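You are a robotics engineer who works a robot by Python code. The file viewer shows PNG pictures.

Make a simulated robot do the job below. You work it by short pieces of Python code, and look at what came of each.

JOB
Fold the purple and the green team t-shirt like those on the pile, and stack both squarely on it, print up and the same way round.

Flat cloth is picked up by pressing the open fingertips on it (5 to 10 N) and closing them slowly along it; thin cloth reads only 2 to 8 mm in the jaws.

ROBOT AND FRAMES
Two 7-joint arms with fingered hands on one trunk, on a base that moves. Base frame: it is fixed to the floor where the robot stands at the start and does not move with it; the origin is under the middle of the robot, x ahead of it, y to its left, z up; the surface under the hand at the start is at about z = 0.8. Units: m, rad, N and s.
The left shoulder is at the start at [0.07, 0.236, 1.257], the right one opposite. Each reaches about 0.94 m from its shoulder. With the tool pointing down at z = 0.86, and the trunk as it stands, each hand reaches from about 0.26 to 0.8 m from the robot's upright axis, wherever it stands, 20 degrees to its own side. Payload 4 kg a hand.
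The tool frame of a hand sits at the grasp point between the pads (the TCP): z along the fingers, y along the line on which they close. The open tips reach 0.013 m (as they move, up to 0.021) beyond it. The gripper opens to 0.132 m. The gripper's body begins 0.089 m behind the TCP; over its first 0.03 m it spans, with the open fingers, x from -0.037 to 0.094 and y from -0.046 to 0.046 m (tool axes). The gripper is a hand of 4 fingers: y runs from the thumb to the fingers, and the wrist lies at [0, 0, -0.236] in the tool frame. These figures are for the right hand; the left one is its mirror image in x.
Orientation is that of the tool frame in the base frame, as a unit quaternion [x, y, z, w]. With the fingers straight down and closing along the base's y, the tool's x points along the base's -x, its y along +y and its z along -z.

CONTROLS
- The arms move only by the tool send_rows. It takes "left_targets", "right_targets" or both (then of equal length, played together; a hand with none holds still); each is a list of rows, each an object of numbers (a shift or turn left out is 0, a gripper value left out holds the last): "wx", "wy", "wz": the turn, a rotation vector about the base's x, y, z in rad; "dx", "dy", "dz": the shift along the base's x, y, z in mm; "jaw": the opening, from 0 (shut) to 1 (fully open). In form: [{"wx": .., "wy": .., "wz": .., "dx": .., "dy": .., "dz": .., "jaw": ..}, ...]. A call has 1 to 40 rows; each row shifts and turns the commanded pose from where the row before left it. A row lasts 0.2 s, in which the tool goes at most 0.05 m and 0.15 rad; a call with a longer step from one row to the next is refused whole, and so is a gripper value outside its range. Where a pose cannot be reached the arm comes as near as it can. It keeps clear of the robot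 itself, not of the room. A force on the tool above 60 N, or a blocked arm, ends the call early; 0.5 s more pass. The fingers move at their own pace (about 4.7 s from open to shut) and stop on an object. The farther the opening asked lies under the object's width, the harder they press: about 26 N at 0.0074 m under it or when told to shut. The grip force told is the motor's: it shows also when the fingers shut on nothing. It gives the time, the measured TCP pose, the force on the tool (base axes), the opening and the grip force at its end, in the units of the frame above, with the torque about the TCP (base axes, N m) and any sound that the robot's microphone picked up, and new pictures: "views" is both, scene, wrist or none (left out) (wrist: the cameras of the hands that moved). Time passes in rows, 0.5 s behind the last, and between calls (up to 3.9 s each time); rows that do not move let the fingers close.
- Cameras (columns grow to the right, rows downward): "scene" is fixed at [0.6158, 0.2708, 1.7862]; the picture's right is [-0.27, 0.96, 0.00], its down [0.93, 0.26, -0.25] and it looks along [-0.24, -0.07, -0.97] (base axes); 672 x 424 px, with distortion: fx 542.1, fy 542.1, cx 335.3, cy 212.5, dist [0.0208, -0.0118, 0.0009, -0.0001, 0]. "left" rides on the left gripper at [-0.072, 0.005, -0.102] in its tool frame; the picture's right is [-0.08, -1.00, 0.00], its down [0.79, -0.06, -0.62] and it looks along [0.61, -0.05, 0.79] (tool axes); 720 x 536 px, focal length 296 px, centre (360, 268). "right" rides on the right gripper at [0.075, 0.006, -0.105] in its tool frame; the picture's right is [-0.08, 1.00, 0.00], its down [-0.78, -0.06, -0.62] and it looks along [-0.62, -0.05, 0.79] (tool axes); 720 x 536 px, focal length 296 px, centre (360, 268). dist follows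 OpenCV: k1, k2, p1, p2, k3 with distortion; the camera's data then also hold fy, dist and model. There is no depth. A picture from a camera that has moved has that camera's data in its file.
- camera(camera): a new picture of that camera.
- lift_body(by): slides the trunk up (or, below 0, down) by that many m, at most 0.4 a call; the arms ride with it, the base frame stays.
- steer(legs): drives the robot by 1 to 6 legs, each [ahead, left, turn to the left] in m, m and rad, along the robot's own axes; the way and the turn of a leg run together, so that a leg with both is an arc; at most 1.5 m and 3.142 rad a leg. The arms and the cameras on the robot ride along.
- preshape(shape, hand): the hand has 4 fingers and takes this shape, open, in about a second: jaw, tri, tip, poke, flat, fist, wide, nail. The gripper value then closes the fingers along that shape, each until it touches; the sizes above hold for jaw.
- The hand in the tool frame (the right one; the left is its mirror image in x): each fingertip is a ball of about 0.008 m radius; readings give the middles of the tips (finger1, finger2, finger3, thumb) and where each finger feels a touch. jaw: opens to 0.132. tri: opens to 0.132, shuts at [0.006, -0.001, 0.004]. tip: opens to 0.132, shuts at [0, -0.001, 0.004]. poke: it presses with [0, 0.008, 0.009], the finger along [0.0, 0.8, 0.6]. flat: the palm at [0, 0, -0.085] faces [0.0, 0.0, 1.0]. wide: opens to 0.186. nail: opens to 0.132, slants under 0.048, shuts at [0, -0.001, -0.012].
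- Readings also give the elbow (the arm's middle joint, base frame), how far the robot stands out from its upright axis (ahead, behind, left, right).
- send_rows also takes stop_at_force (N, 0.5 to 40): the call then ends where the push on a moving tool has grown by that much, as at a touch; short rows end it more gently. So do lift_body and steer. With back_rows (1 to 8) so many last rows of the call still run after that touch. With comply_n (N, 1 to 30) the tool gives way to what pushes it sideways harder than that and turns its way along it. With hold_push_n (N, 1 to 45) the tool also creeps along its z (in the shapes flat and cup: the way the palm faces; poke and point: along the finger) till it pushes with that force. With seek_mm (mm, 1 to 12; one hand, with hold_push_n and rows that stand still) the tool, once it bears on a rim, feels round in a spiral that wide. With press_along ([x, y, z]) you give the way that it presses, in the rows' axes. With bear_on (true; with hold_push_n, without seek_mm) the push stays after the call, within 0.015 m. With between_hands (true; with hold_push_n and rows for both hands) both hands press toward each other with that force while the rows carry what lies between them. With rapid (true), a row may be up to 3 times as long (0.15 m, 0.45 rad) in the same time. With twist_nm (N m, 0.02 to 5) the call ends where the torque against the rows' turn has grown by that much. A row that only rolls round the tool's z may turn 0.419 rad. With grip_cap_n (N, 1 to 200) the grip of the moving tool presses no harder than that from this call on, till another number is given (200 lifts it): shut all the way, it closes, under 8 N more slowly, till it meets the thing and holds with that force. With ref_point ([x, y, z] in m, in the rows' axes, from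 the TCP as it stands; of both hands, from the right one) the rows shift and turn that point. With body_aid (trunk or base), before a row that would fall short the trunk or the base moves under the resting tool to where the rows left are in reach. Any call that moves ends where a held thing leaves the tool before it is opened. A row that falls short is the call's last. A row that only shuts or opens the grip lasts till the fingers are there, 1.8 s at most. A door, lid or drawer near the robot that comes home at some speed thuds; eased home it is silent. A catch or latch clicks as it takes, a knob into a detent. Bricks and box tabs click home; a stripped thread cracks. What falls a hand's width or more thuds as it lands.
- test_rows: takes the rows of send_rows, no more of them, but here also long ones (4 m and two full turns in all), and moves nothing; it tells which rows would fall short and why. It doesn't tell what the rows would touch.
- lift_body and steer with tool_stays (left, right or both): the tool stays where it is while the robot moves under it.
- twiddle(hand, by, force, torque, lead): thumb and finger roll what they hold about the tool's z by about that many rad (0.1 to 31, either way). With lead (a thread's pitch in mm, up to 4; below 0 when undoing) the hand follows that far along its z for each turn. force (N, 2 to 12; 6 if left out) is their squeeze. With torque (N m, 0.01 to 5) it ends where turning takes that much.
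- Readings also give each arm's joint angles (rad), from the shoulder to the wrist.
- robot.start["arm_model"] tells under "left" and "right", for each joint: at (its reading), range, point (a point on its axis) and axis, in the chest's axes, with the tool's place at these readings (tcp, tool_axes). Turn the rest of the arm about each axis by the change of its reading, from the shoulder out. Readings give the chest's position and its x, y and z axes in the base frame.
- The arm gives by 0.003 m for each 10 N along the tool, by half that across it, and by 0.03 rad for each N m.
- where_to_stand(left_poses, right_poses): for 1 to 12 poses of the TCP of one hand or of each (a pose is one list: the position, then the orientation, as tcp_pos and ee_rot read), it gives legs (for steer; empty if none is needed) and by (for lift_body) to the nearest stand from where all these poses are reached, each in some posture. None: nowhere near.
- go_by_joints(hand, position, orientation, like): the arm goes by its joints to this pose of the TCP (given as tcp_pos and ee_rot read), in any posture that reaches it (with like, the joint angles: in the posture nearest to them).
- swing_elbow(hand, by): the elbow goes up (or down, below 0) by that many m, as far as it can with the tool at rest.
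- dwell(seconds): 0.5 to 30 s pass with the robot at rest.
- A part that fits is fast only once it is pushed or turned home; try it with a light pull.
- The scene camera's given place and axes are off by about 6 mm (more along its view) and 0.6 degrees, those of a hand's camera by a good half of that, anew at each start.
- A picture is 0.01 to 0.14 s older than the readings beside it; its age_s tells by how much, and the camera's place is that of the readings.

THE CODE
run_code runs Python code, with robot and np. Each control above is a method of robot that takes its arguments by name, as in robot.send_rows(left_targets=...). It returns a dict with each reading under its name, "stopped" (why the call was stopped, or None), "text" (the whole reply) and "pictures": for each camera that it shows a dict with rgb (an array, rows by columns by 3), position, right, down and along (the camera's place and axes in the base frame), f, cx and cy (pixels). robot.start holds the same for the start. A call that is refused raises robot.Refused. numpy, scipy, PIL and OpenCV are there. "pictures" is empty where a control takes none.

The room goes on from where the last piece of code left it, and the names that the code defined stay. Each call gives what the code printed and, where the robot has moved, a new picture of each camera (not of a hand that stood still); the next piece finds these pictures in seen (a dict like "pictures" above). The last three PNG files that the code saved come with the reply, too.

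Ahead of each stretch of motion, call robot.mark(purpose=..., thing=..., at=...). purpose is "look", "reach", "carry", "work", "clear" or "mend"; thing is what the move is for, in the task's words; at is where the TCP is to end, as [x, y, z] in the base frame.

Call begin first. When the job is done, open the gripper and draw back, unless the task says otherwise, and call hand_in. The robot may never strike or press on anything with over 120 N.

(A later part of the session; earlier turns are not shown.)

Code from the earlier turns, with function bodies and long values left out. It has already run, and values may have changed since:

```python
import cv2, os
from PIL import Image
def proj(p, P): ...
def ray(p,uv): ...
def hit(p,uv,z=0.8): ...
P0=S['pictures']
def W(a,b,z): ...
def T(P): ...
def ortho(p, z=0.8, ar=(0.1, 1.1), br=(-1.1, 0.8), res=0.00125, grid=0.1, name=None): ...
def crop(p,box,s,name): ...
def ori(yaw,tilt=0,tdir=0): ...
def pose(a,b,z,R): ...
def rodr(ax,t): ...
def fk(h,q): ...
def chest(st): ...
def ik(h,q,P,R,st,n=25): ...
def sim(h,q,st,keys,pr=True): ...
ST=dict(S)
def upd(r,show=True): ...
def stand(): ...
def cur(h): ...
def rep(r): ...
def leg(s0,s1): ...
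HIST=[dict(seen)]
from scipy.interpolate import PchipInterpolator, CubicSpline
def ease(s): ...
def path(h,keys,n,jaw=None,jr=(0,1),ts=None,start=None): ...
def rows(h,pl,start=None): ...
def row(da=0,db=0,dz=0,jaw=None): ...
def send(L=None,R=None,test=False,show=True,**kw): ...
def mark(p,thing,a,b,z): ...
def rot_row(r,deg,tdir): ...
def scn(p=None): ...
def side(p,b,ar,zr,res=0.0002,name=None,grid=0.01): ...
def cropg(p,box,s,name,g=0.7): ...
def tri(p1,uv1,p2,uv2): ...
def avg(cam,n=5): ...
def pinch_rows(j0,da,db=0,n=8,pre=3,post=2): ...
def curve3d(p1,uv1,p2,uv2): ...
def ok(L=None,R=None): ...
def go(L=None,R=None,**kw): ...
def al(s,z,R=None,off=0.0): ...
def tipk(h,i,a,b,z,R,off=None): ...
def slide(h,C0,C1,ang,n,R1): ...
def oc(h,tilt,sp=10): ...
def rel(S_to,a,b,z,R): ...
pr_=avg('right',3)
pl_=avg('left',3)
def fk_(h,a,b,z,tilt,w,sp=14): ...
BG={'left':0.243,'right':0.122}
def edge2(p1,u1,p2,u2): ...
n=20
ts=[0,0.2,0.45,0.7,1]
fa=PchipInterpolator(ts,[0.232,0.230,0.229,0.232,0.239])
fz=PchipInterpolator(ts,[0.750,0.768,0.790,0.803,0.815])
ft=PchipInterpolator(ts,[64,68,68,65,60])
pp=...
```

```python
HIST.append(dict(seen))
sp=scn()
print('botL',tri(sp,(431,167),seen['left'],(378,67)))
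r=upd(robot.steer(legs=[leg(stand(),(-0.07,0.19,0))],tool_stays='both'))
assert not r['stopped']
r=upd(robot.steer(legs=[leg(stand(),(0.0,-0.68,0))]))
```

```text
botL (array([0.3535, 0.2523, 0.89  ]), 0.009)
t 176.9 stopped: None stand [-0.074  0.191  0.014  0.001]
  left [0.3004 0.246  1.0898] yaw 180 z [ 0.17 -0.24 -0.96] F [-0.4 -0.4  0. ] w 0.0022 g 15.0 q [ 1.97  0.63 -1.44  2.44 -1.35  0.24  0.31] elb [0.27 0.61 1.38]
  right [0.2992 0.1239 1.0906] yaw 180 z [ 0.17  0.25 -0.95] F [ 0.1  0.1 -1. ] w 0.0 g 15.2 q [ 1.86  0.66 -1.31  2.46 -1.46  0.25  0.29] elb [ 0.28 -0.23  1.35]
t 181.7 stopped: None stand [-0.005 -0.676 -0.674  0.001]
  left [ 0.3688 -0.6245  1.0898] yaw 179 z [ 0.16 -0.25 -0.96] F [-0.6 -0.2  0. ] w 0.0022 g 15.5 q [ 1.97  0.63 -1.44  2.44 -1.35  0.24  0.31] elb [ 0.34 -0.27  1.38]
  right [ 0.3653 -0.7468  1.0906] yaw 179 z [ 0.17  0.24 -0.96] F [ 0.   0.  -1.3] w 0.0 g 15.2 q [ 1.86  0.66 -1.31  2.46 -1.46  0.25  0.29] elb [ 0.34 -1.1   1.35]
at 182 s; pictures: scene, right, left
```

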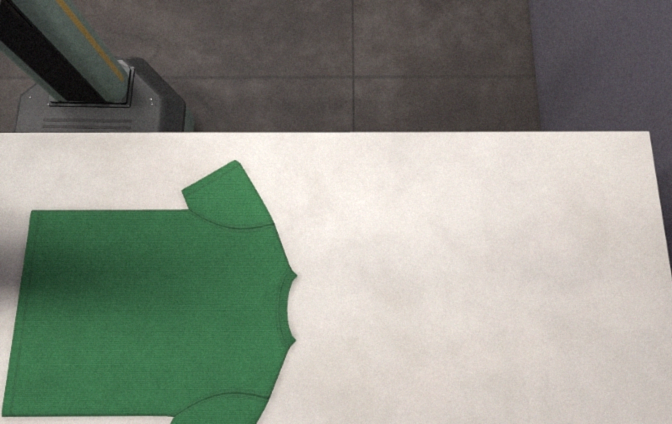

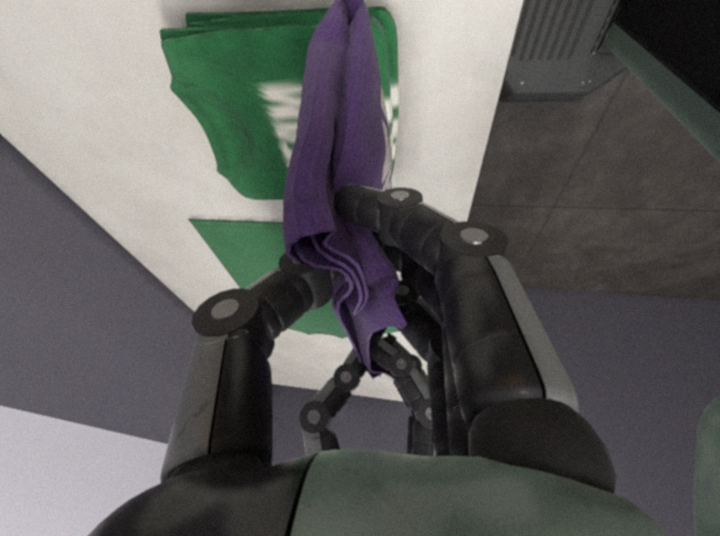

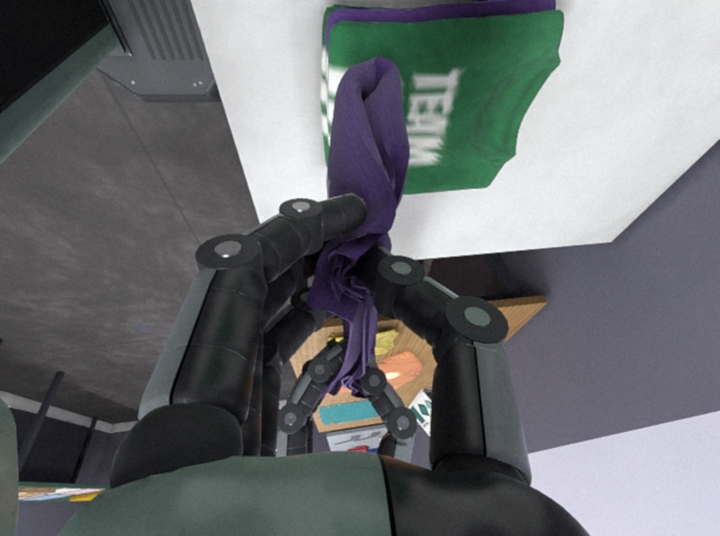

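```python
HIST.append(dict(seen))
pr_=avg('right',3); pl_=avg('left',3); PILE0=(pl_,pr_)
for nm,ur,ul in [('tipR',(171,88),(515,153)),('tipL',(217,172),(560,62)),('shR',(161,30),(489,187)),('shL',(243,198),(563,12)),('M',(258,83),(440,163))]:
    print(nm,tri(pr_,ur,pl_,ul))
i1=ortho(pl_,z=0.845,ar=(0.22,0.7),br=(-0.87,-0.5),res=0.0006,grid=0.05); i2=ortho(pr_,z=0.845,ar=(0.22,0.7),br=(-0.87,-0.5),res=0.0006,grid=0.05)
Image.fromarray(np.hstack([i1,i2])).save('c0.png')
```

```text
tipR (array([ 0.6133, -0.7294,  0.8547]), 0.0005)
tipL (array([ 0.6079, -0.6269,  0.8599]), 0.0009)
shR (array([ 0.5943, -0.7789,  0.8557]), 0.0079)
shL (array([ 0.5834, -0.588 ,  0.8648]), 0.0032)
M (array([ 0.5079, -0.7335,  0.8632]), 0.0044)
at 182 s; pictures: c0.png
```

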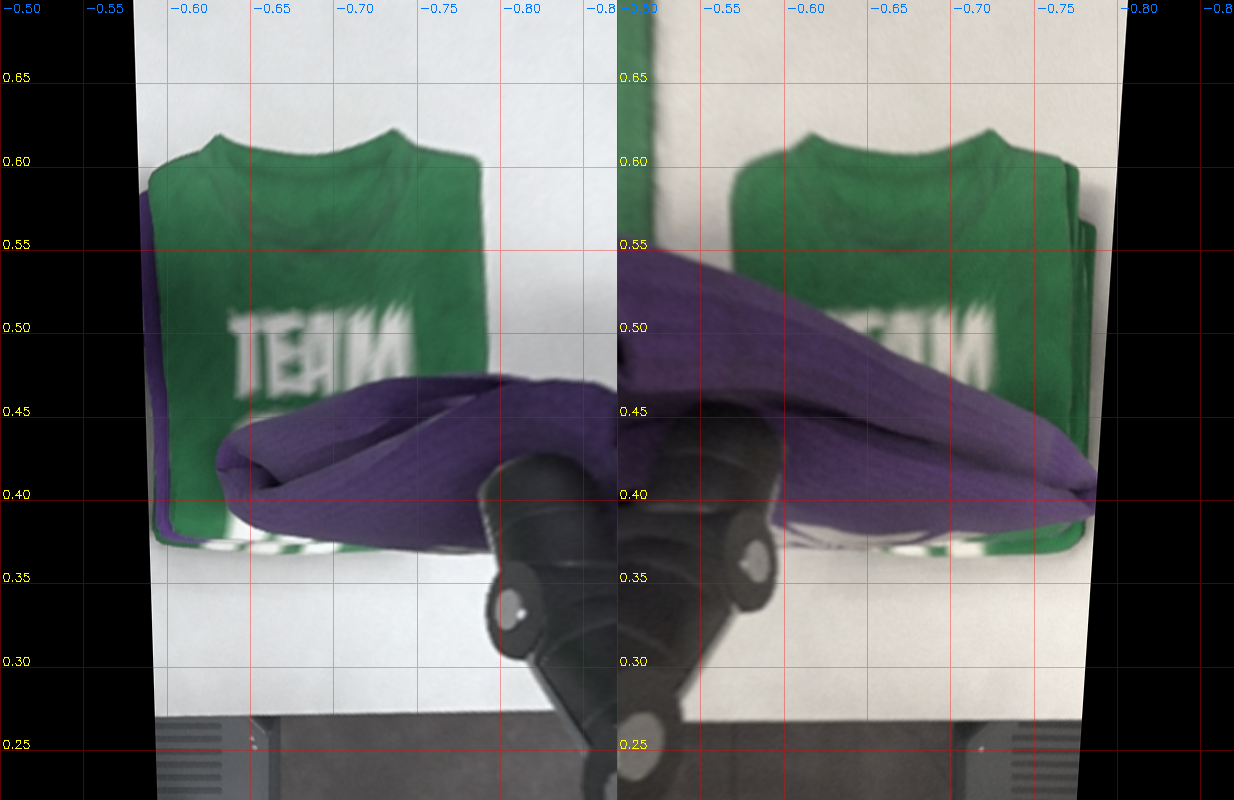

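```python
def two(pl,pr,z,name='c0.png',ar=(0.3,0.7),br=(-0.85,-0.52),res=0.0005):
    Image.fromarray(np.hstack([ortho(p,z=z,ar=ar,br=br,res=res,grid=0.05) for p in (pl,pr)])).save(name)
two(pl_,pr_,0.856)
print([tri(P0['right'],u0,pl_,u1) for u0,u1 in [((98,342),(515,153)),((134.5,331),(560,62)),((68,343),(489,187))]])
print(T(pl_['position']),T(pr_['position']))
print([T(hit(pl_,(380,58),z)).round(3) for z in (0.875,0.885,0.895)],[T(hit(pr_,(348,-6),z)).round(3) for z in (0.875,0.885,0.895)])
```

```text
[(array([ 0.6243, -0.7376,  0.8418]), 0.0001), (array([ 0.6198, -0.6315,  0.8454]), 0.0006), (array([ 0.6001, -0.7828,  0.8521]), 0.0033)]
[ 0.35092891 -0.53007844  1.1686    ] [ 0.3437226  -0.84605451  1.1718    ]
[array([ 0.419, -0.621,  0.875]), array([ 0.417, -0.618,  0.885]), array([ 0.415, -0.615,  0.895])] [array([ 0.403, -0.796,  0.875]), array([ 0.401, -0.798,  0.885]), array([ 0.399, -0.8  ,  0.895])]
at 182 s; pictures: c0.png
```

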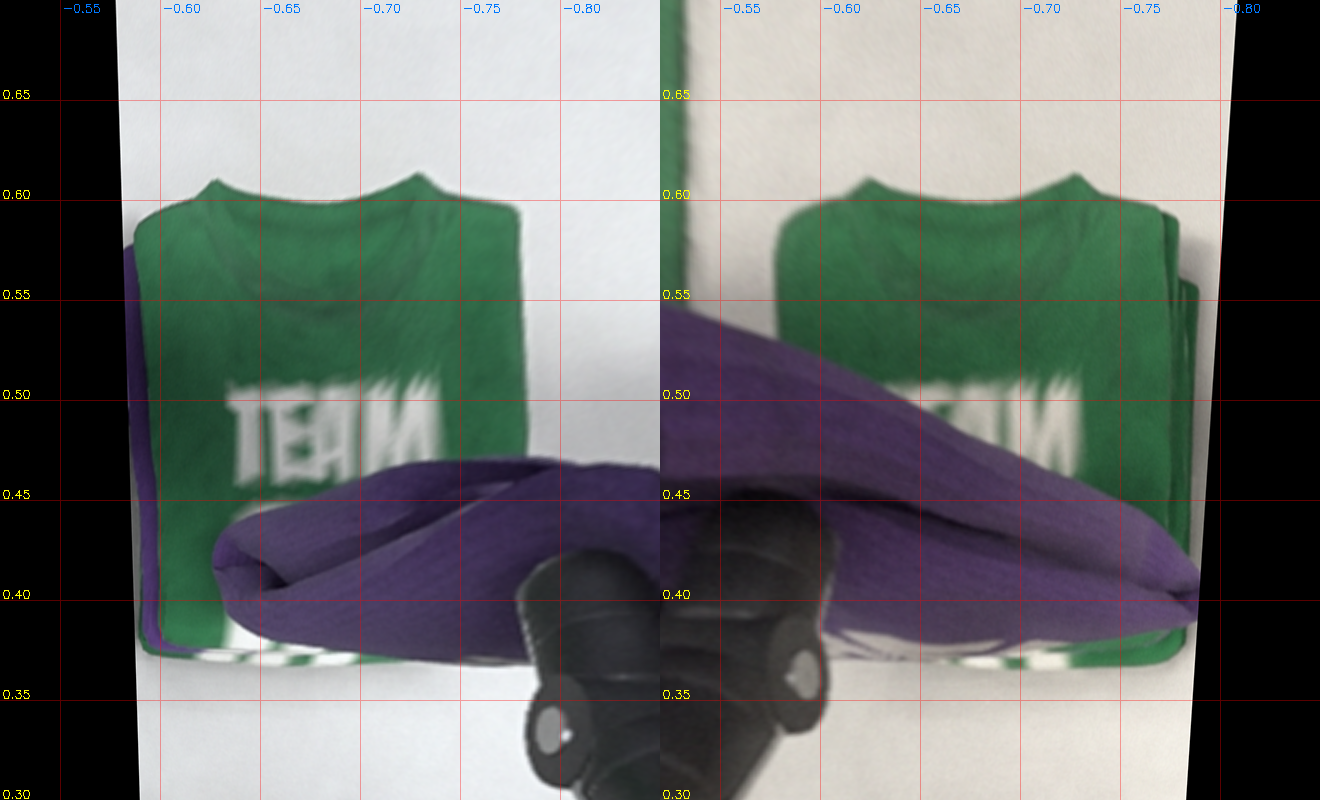

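```python
BP={'left':-0.669+0.061,'right':-0.669-0.061}
K=[(0.352,1.078,-8),(0.356,1.056,-10),(0.42,1.045,-15),(0.48,1.014,-22),(0.53,0.967,-28),(0.557,0.918,-33),(0.565,0.892,-35)]
pp={h:path(h,[(a,BP[h],z,oc(h,t,14)) for a,z,t in K],26) for h in BP}
print(ok(pp['left'],pp['right']))
pp={h:path(h,[(a,BP[h],z,oc(h,t,14)) for a,z,t in K[:1]],6) for h in BP}
r=go(L=pp['left'],R=pp['right'],views='wrist')
two(r['pictures']['left'],r['pictures']['right'],0.865,ar=(0.25,0.65))
```

```text
TEST left hand would fall short: row 25, 26 (row 25: joint 3 at its end (1 is at the shoulder); short by 0.01 m and 0.017 rad; another posture of the arm reaches the last pose; with body_aid the robot looks for a place from which the rows are in reach)
right hand would fall short: row 24, 25, 26 (row 24: joint 3 at its end (1 is at the shoulder); short by 0.01 m and 0.017 rad; another posture of the arm reaches the last pose; with body_aid the robot looks for a place from which the rows are in reach)
False
t 184.2 stopped: None stand [-0.005 -0.676 -0.674  0.   ]
  left [ 0.3535 -0.6092  1.0786] yaw 180 z [-0.14 -0.24 -0.96] F [-0.5 -0.3  0. ] w 0.0024 g 15.1 q [ 2.    0.69 -1.61  2.29 -1.24  0.51  0.19] elb [ 0.33 -0.25  1.38]
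  right [ 0.355  -0.7305  1.0785] yaw -180 z [-0.13  0.24 -0.96] F [-0.1  0.1 -0.2] w 0.0 g 15.0 q [ 1.93  0.62 -1.54  2.24 -1.29  0.49  0.18] elb [ 0.34 -1.09  1.36]
at 184 s; pictures: scene, right, left, c0.png
```

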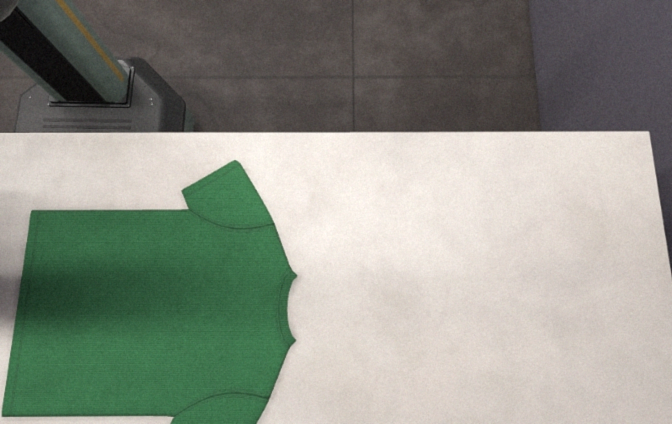

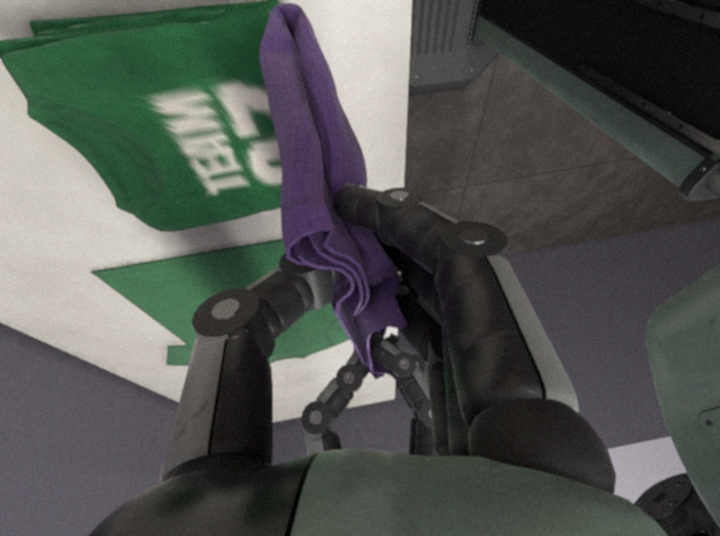

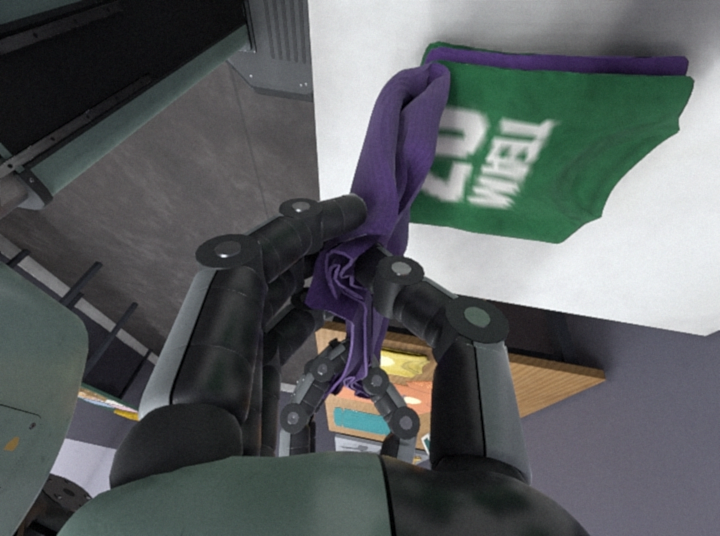

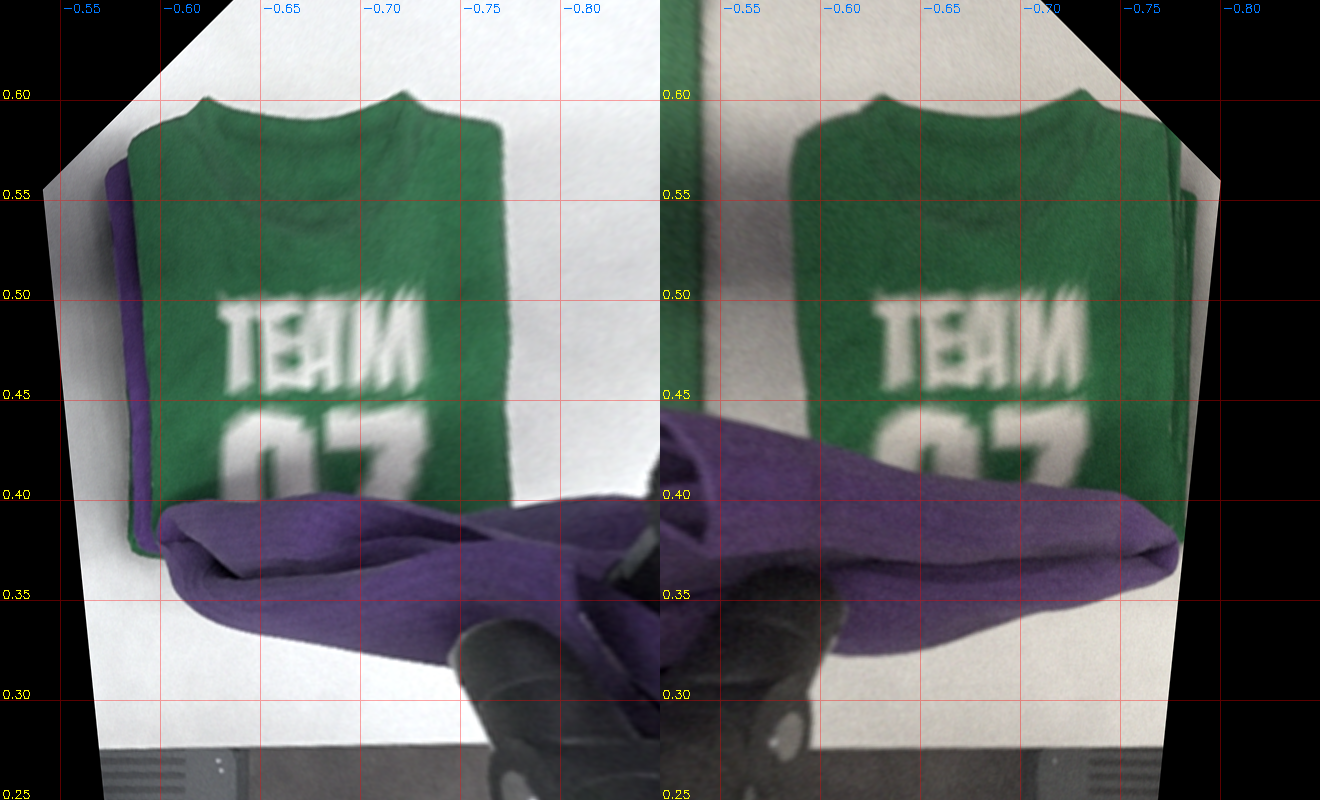

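```python
HIST.append(dict(seen))
BP={'left':-0.666+0.061,'right':-0.666-0.061}
for tf in (32,30,28,25):
    K=[(0.334,1.072,-12),(0.338,1.052,-13),(0.40,1.046,-17),(0.47,1.022,-22),(0.523,0.976,-27),(0.550,0.93,-tf),(0.558,0.902,-tf)]
    pp={h:path(h,[(a,BP[h],z,oc(h,t,14)) for a,z,t in K],24) for h in BP}
    if ok(pp['left'],pp['right']): break
print(tf)
r=go(L=pp['left'][:11],R=pp['right'][:11],views='wrist')
REST={h:pp[h][11:] for h in pp}
two(r['pictures']['left'],r['pictures']['right'],0.865,ar=(0.25,0.65))
```

```text
32
t 187.8 stopped: None stand [-0.005 -0.676 -0.674 -0.   ]
  left [ 0.4426 -0.605   1.0333] yaw 180 z [-0.33 -0.24 -0.91] F [-0.5  0.  -0.1] w 0.0026 g 15.0 q [ 1.94  0.54 -1.86  1.81 -1.23  0.68 -0.19] elb [ 0.36 -0.29  1.36]
  right [ 0.4417 -0.7268  1.0334] yaw -180 z [-0.33  0.24 -0.91] F [0.1 0.9 0.3] w 0.0 g 15.2 q [ 1.94  0.45 -1.86  1.76 -1.2   0.69 -0.17] elb [ 0.36 -1.04  1.36]
at 188 s; pictures: scene, right, left, c0.png
```

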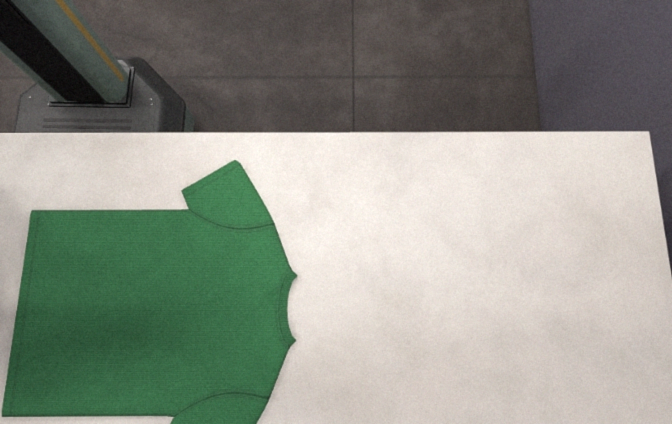

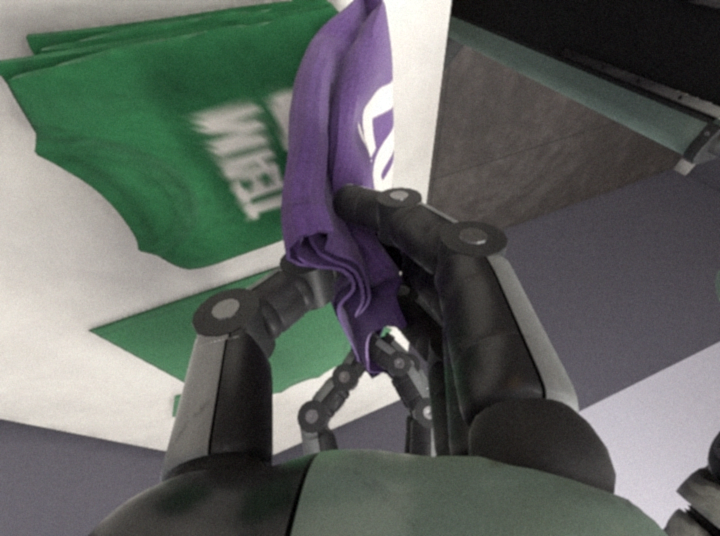

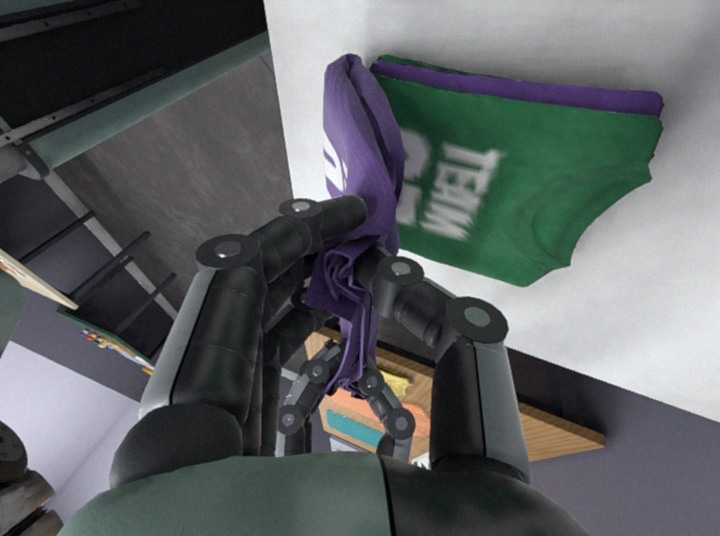

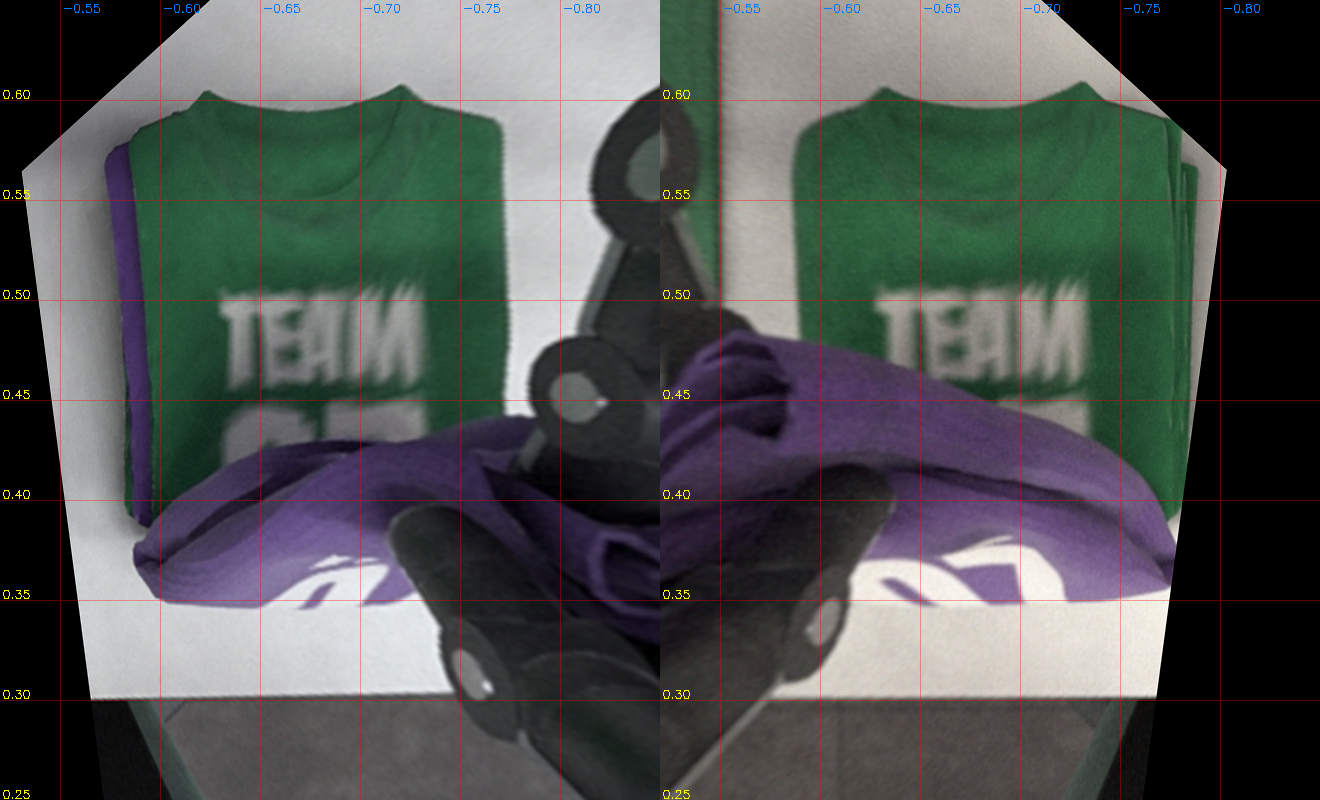

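```python
HIST.append(dict(seen))
r=go(L=REST['left'],R=REST['right'],views='wrist')
two(r['pictures']['left'],r['pictures']['right'],0.868,ar=(0.28,0.68))
```

```text
t 192.5 stopped: None stand [-0.005 -0.676 -0.674  0.001]
  left [ 0.559  -0.6057  0.902 ] yaw 180 z [-0.52 -0.24 -0.82] F [-0.4 -1.   0.8] w 0.0028 g 15.0 q [ 1.7  -0.02 -2.49  0.81 -1.09  1.28 -0.65] elb [ 0.41 -0.47  1.28]
  right [ 0.5586 -0.7277  0.902 ] yaw -180 z [-0.52  0.24 -0.82] F [0.1 2.3 1.9] w 0.0 g 15.3 q [ 1.7  -0.09 -2.53  0.79 -0.96  1.33 -0.52] elb [ 0.41 -0.87  1.28]
at 193 s; pictures: scene, right, left, c0.png
```

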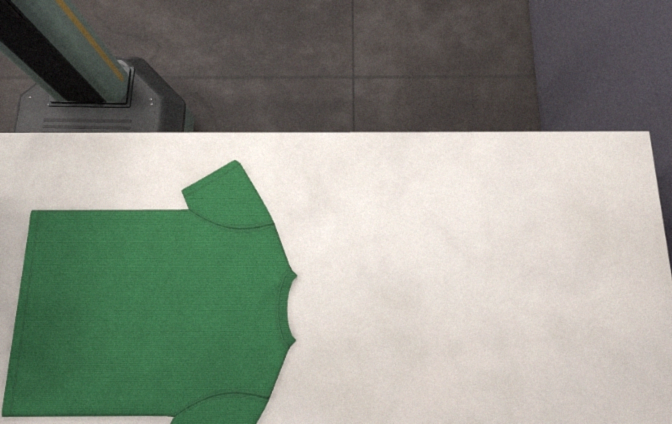

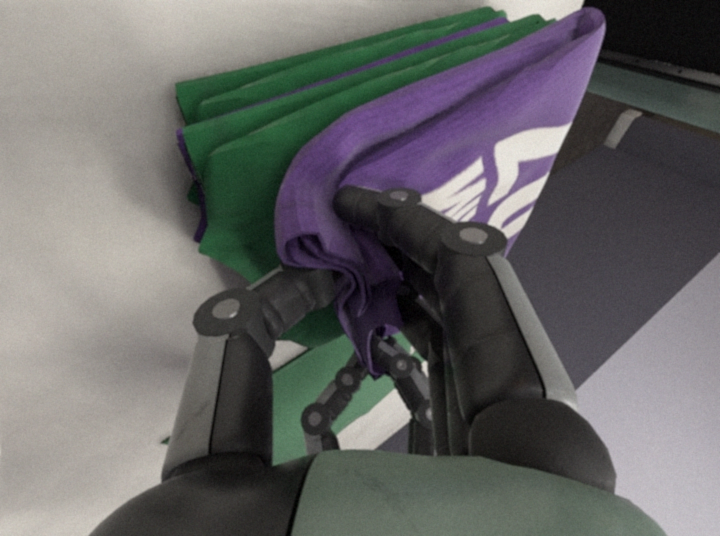

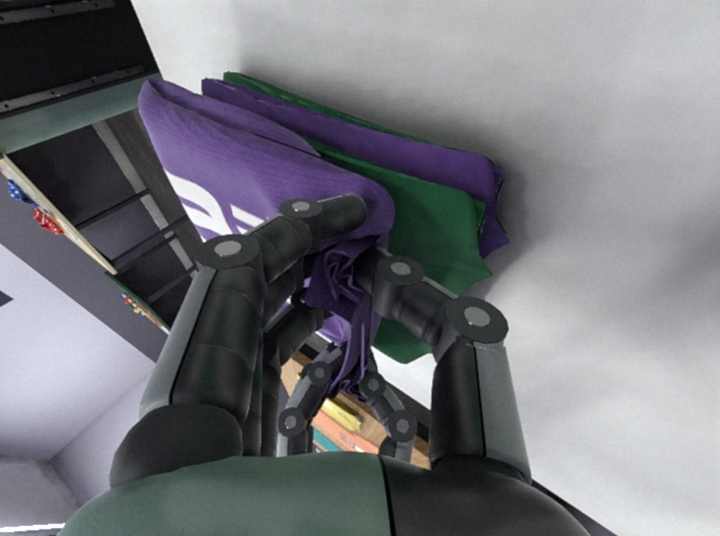

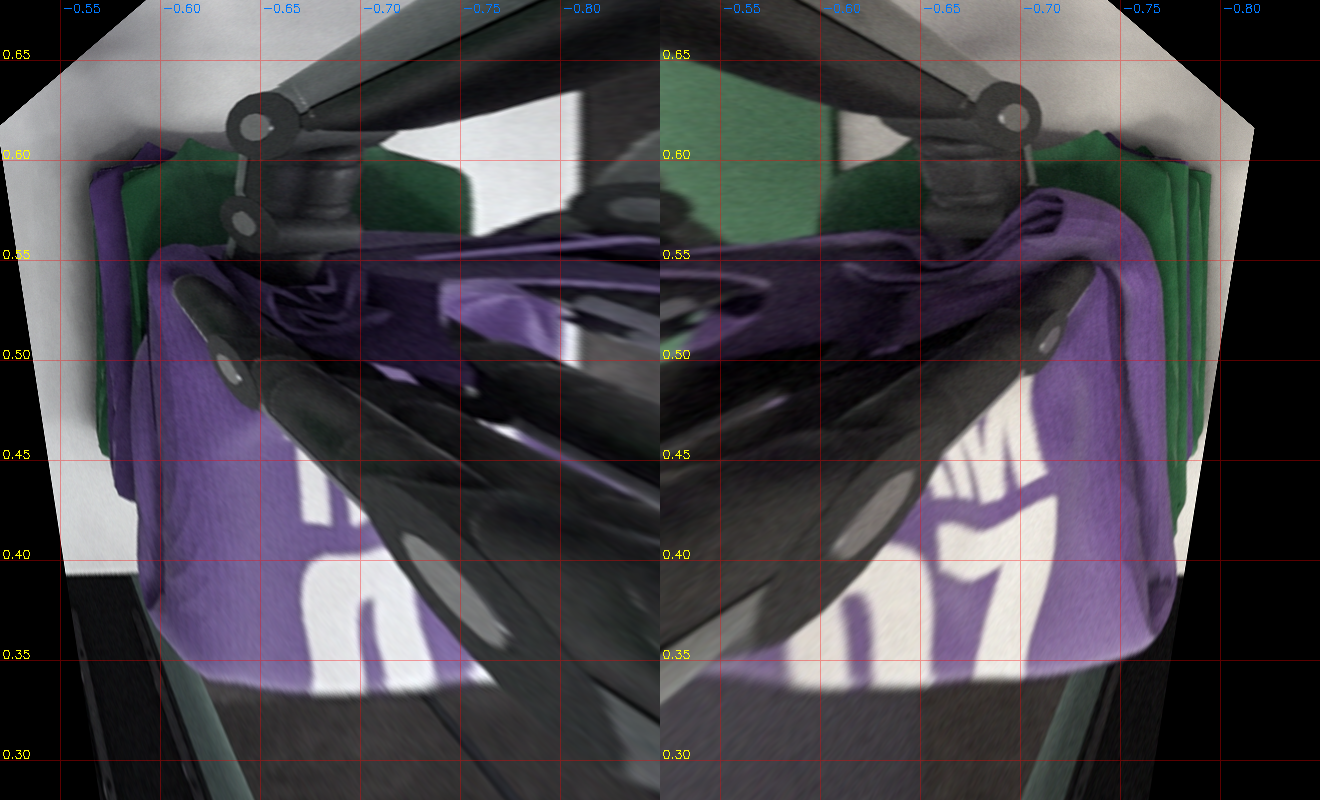

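```python
HIST.append(dict(seen))
pl_,pr_=seen['left'],seen['right']
def side2(pl,pr,bl,br_,name='c0.png',ar=(0.30,0.66),zr=(0.79,0.95)):
    side(pl,bl,ar,zr,res=0.0003,name='t1.png',grid=0.02); side(pr,br_,ar,zr,res=0.0003,name='t2.png',grid=0.02)
    im=np.vstack([np.array(Image.open(f)) for f in('t1.png','t2.png')]); os.remove('t1.png'); os.remove('t2.png'); Image.fromarray(im).save(name)
side2(pl_,pr_,-0.588,-0.775)
```

```text
at 193 s; pictures: c0.png
```

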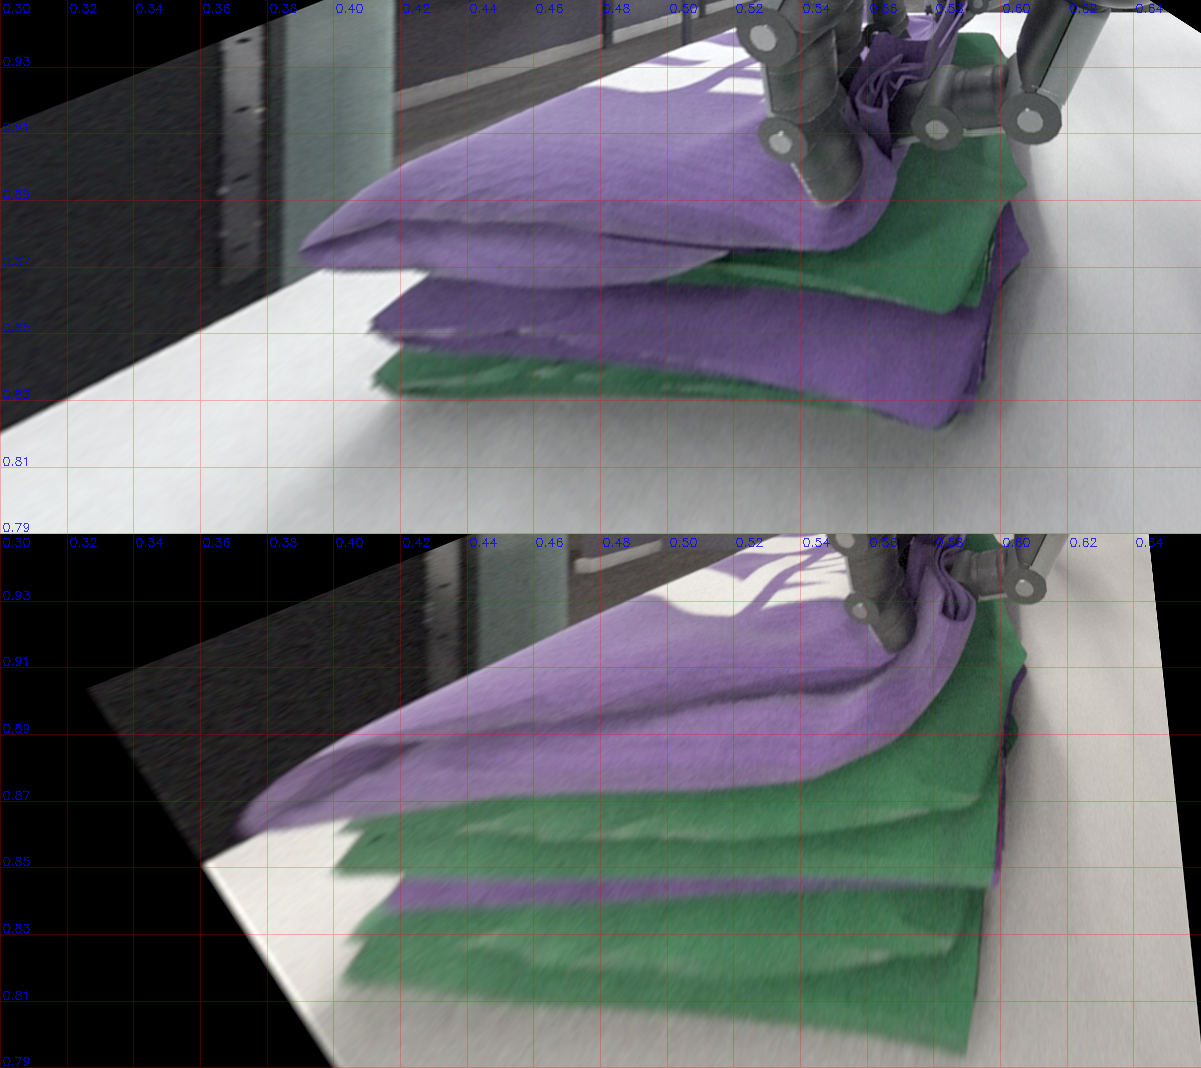

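```python
def release(BP,a0,z0,t0,a1,z1,t1,w1=0.05,n=10,pre=None):
    pp={}
    for h in BP:
        pp[h]=path(h,[fk_(h,a0,BP[h],z0,t0,0.006)],4)
        for i in range(1,n+1):
            s=i/n; w=0.006+(w1-0.006)*s; k=fk_(h,a0+(a1-a0)*s*s,BP[h],z0+(z1-z0)*s,t0+(t1-t0)*s,w)
            pp[h].append((W(*k[:3]),k[3],(w+0.004)/0.132))
    return pp
pp=release(BP,0.562,0.903,-27,0.566,0.908,-10)
mark('clear','folded purple t-shirt',0.60,-0.666,0.91)
r=go(L=pp['left'],R=pp['right'],views='wrist')
side2(r['pictures']['left'],r['pictures']['right'],-0.588,-0.775)
```

```text
t 195.8 stopped: None stand [-0.005 -0.676 -0.674  0.001]
  left [ 0.5983 -0.6037  0.9073] yaw 180 z [-0.17 -0.24 -0.96] F [-0.4  0.5  0.2] w 0.05 g 0.1 q [ 1.76  0.28 -2.13  1.22 -1.02  0.61 -0.51] elb [ 0.41 -0.38  1.31]
  right [ 0.599  -0.7274  0.9076] yaw -180 z [-0.17  0.24 -0.95] F [-0.1 -0.3  0.3] w 0.0464 g 0.0 q [ 1.78  0.16 -2.21  1.17 -0.93  0.69 -0.44] elb [ 0.4  -0.95  1.31]
at 196 s; pictures: scene, right, left, c0.png
```

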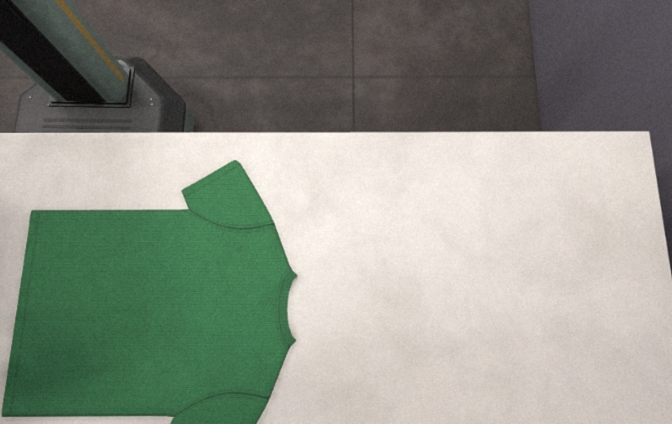

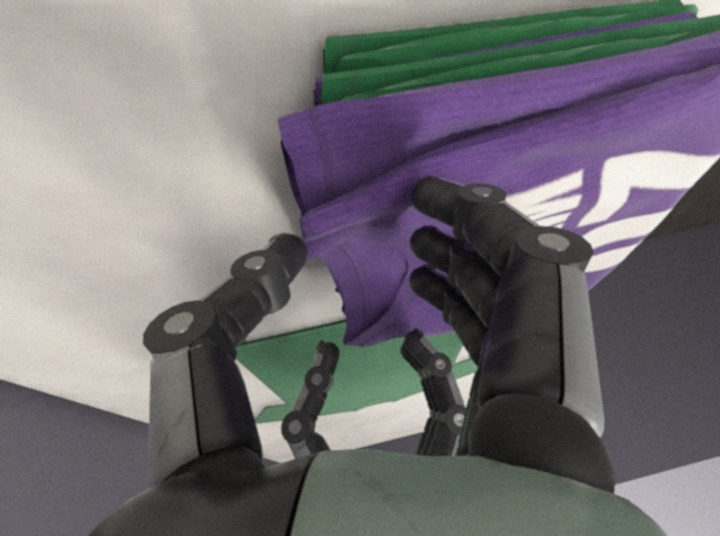

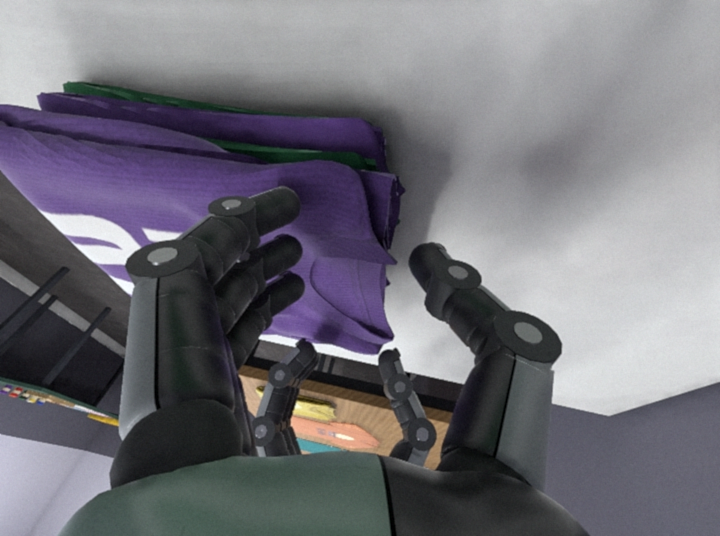

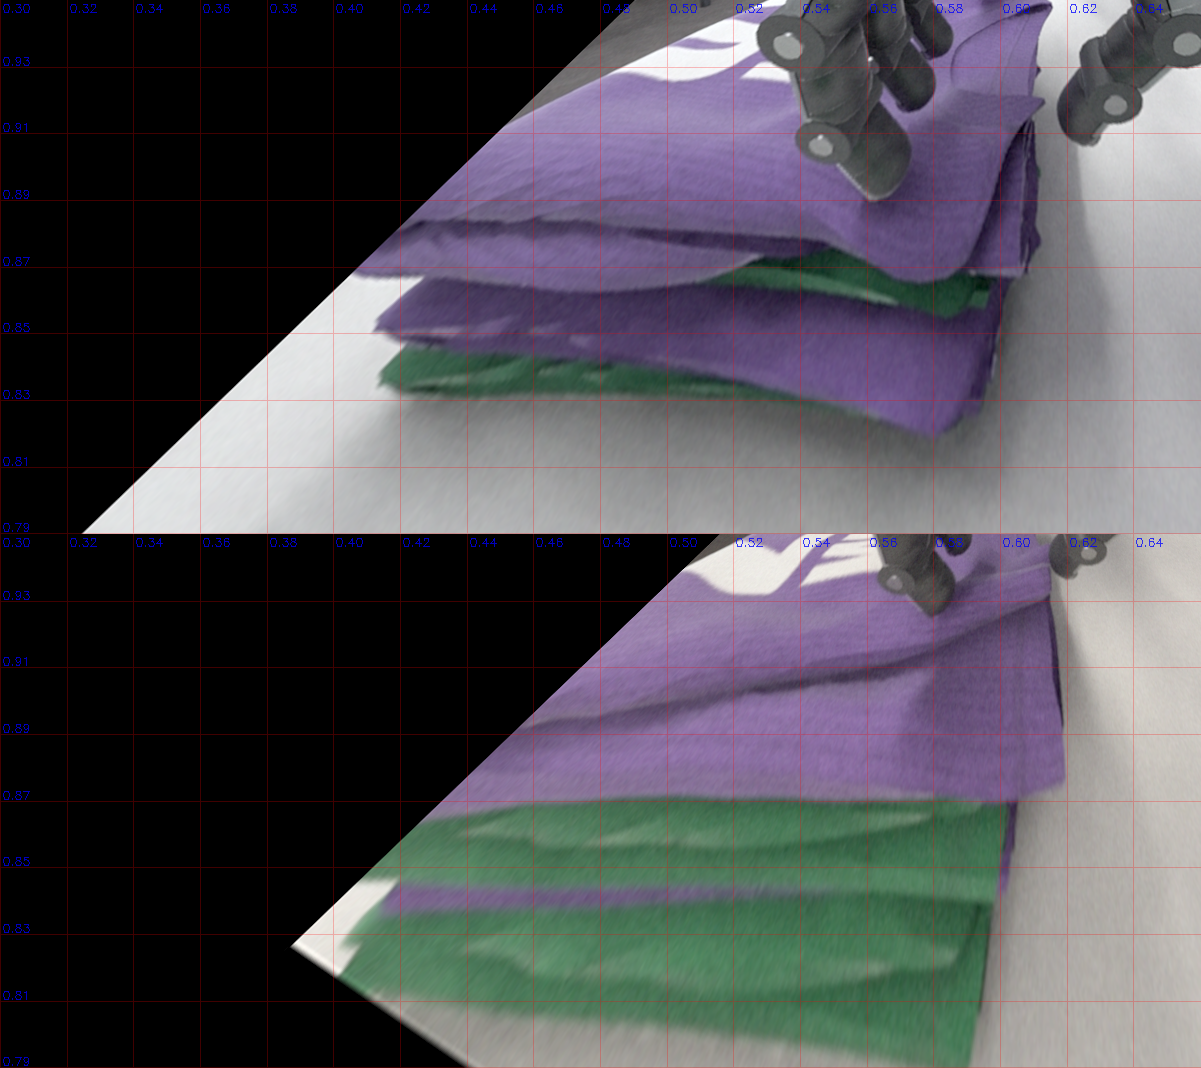

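```python
HIST.append(dict(seen))
mark('clear','folded purple t-shirt',0.50,-0.55,1.02)
pL=path('left',[(0.598,-0.60,0.945),(0.50,-0.555,1.02,ori(180,2,180))],7,jaw=0.28,jr=(0.4,1))
pR=path('right',[(0.598,-0.728,0.945),(0.53,-0.725,1.02,ori(180,2,180))],7,jaw=0.5,jr=(0.4,1))
r=go(L=pL,R=pR,views='wrist')
two(r['pictures']['left'],r['pictures']['right'],0.878,ar=(0.28,0.68))
```

```text
t 197.8 stopped: None stand [-0.005 -0.676 -0.674  0.001]
  left [ 0.5005 -0.5543  1.0198] yaw 180 z [-0.04 -0.   -1.  ] F [-0.4  0.3  0. ] w 0.0366 g 0.1 q [ 2.07  0.47 -2.01  1.85 -1.26  0.41 -0.22] elb [ 0.36 -0.31  1.4 ]
  right [ 0.5307 -0.7257  1.0191] yaw -180 z [-0.03  0.   -1.  ] F [-0.1 -0.2  0. ] w 0.0656 g 0.0 q [ 2.08  0.19 -2.08  1.61 -1.15  0.51 -0.19] elb [ 0.37 -0.96  1.41]
at 198 s; pictures: scene, right, left, c0.png
```

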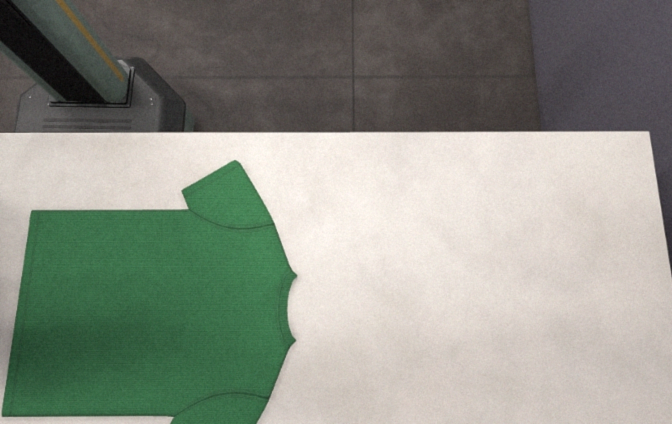

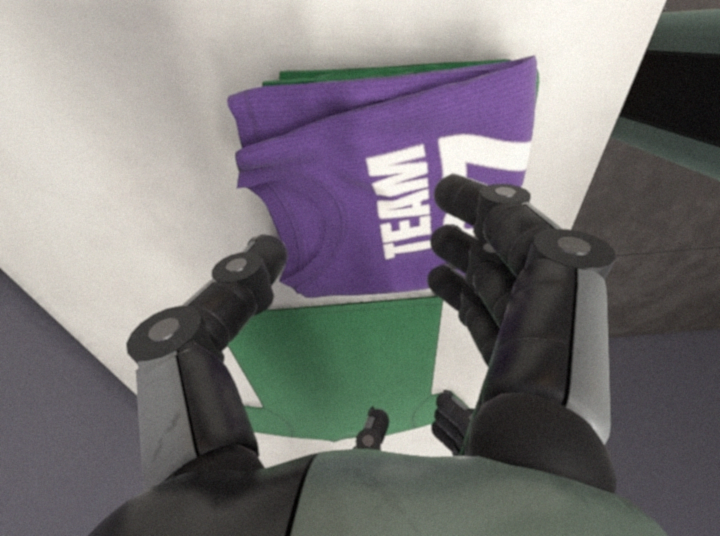

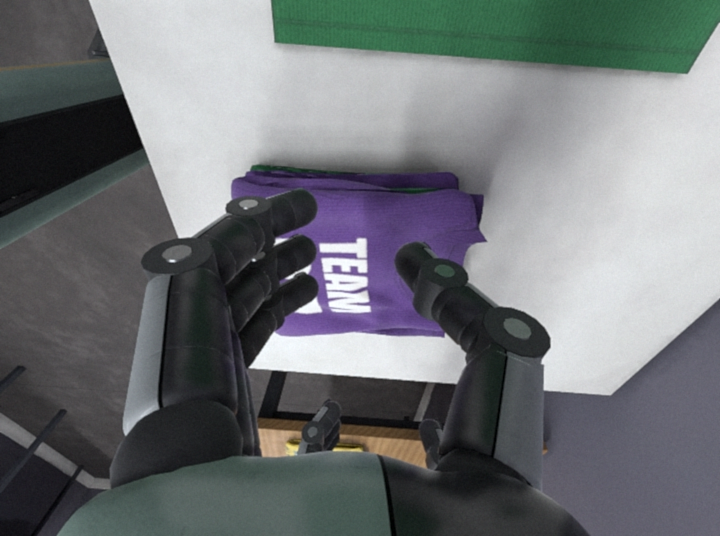

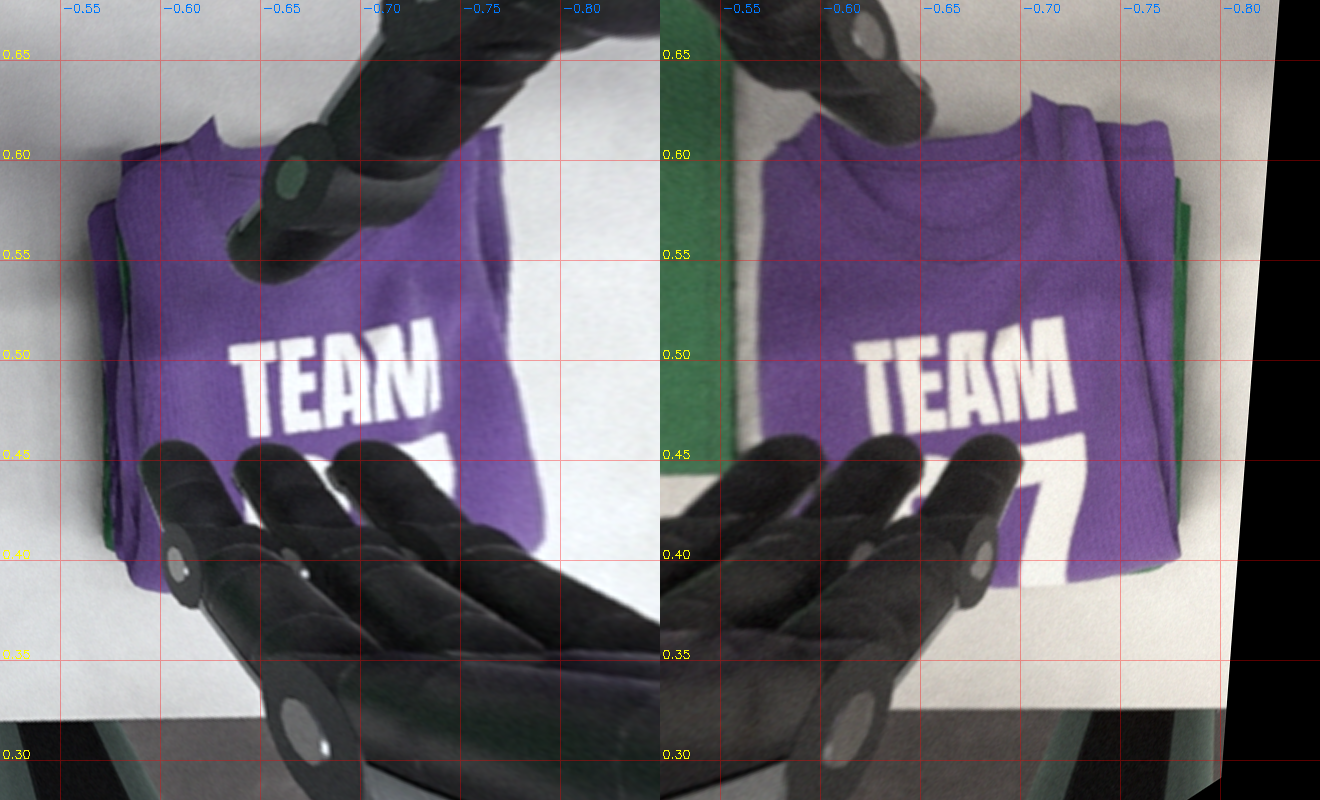

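```python
HIST.append(dict(seen))
print('green hem',T(hit(seen['left'],(274,43),0.802)).round(4),T(hit(seen['left'],(689,73),0.802)).round(4))
SG=(0.03,-0.39,0,0)
mark('reach','green t-shirt, near sleeve',0.3465,-0.106,0.816)
r=upd(robot.steer(legs=[leg(stand(),SG)]))
pL=path('left',[(0.37,-0.125,0.895,ori(180,3,180)),(0.348,-0.107,0.85,ori(180,3,180))],11)
pR=path('right',[(0.47,-0.30,0.905,ori(180,6,70))],11,jaw=0.62)
r=go(L=pL,R=pR,views='both')
ortho(r['pictures']['left'],z=0.802,ar=(0.25,0.55),br=(-0.3,0.05),res=0.0005,grid=0.05,name='c0.png')
ortho(scn(r['pictures']['scene']),z=0.802,ar=(0.25,0.8),br=(-0.55,0.1),res=0.0006,grid=0.05,name='c2.png')
```

```text
green hem [ 0.4132 -0.4924  0.802 ] [ 0.7753 -0.4856  0.802 ]
t 200.4 stopped: None stand [ 0.031 -0.388 -0.101  0.001]
  left [ 0.5332 -0.2602  1.0198] yaw -179 z [-0.04 -0.01 -1.  ] F [-0.5  0.5  0.6] w 0.0368 g 0.0 q [ 2.07  0.47 -2.01  1.85 -1.26  0.41 -0.22] elb [ 0.39 -0.02  1.4 ]
  right [ 0.5654 -0.4313  1.0195] yaw -179 z [-0.03 -0.   -1.  ] F [ 0.  -0.3  0.4] w 0.0656 g 0.1 q [ 2.08  0.19 -2.08  1.61 -1.16  0.51 -0.19] elb [ 0.41 -0.66  1.41]
t 203.6 stopped: None stand [ 0.031 -0.388 -0.216  0.002]
  left [ 0.3488 -0.1086  0.8502] yaw -180 z [-0.05  0.   -1.  ] F [-0.5  0.8  0.3] w 0.0368 g 0.0 q [ 1.77  1.07 -2.21  2.38 -1.19 -0.22 -0.33] elb [0.29 0.14 1.28]
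  right [ 0.4708 -0.3005  0.9054] yaw 180 z [ 0.03  0.09 -1.  ] F [ 0.2 -0.4  0.1] w 0.0804 g 0.0 q [ 1.84 -0.02 -2.    1.74 -1.01  0.14  0.2 ] elb [ 0.44 -0.59  1.34]
at 204 s; pictures: scene, right, left, c0.png, c2.png
```

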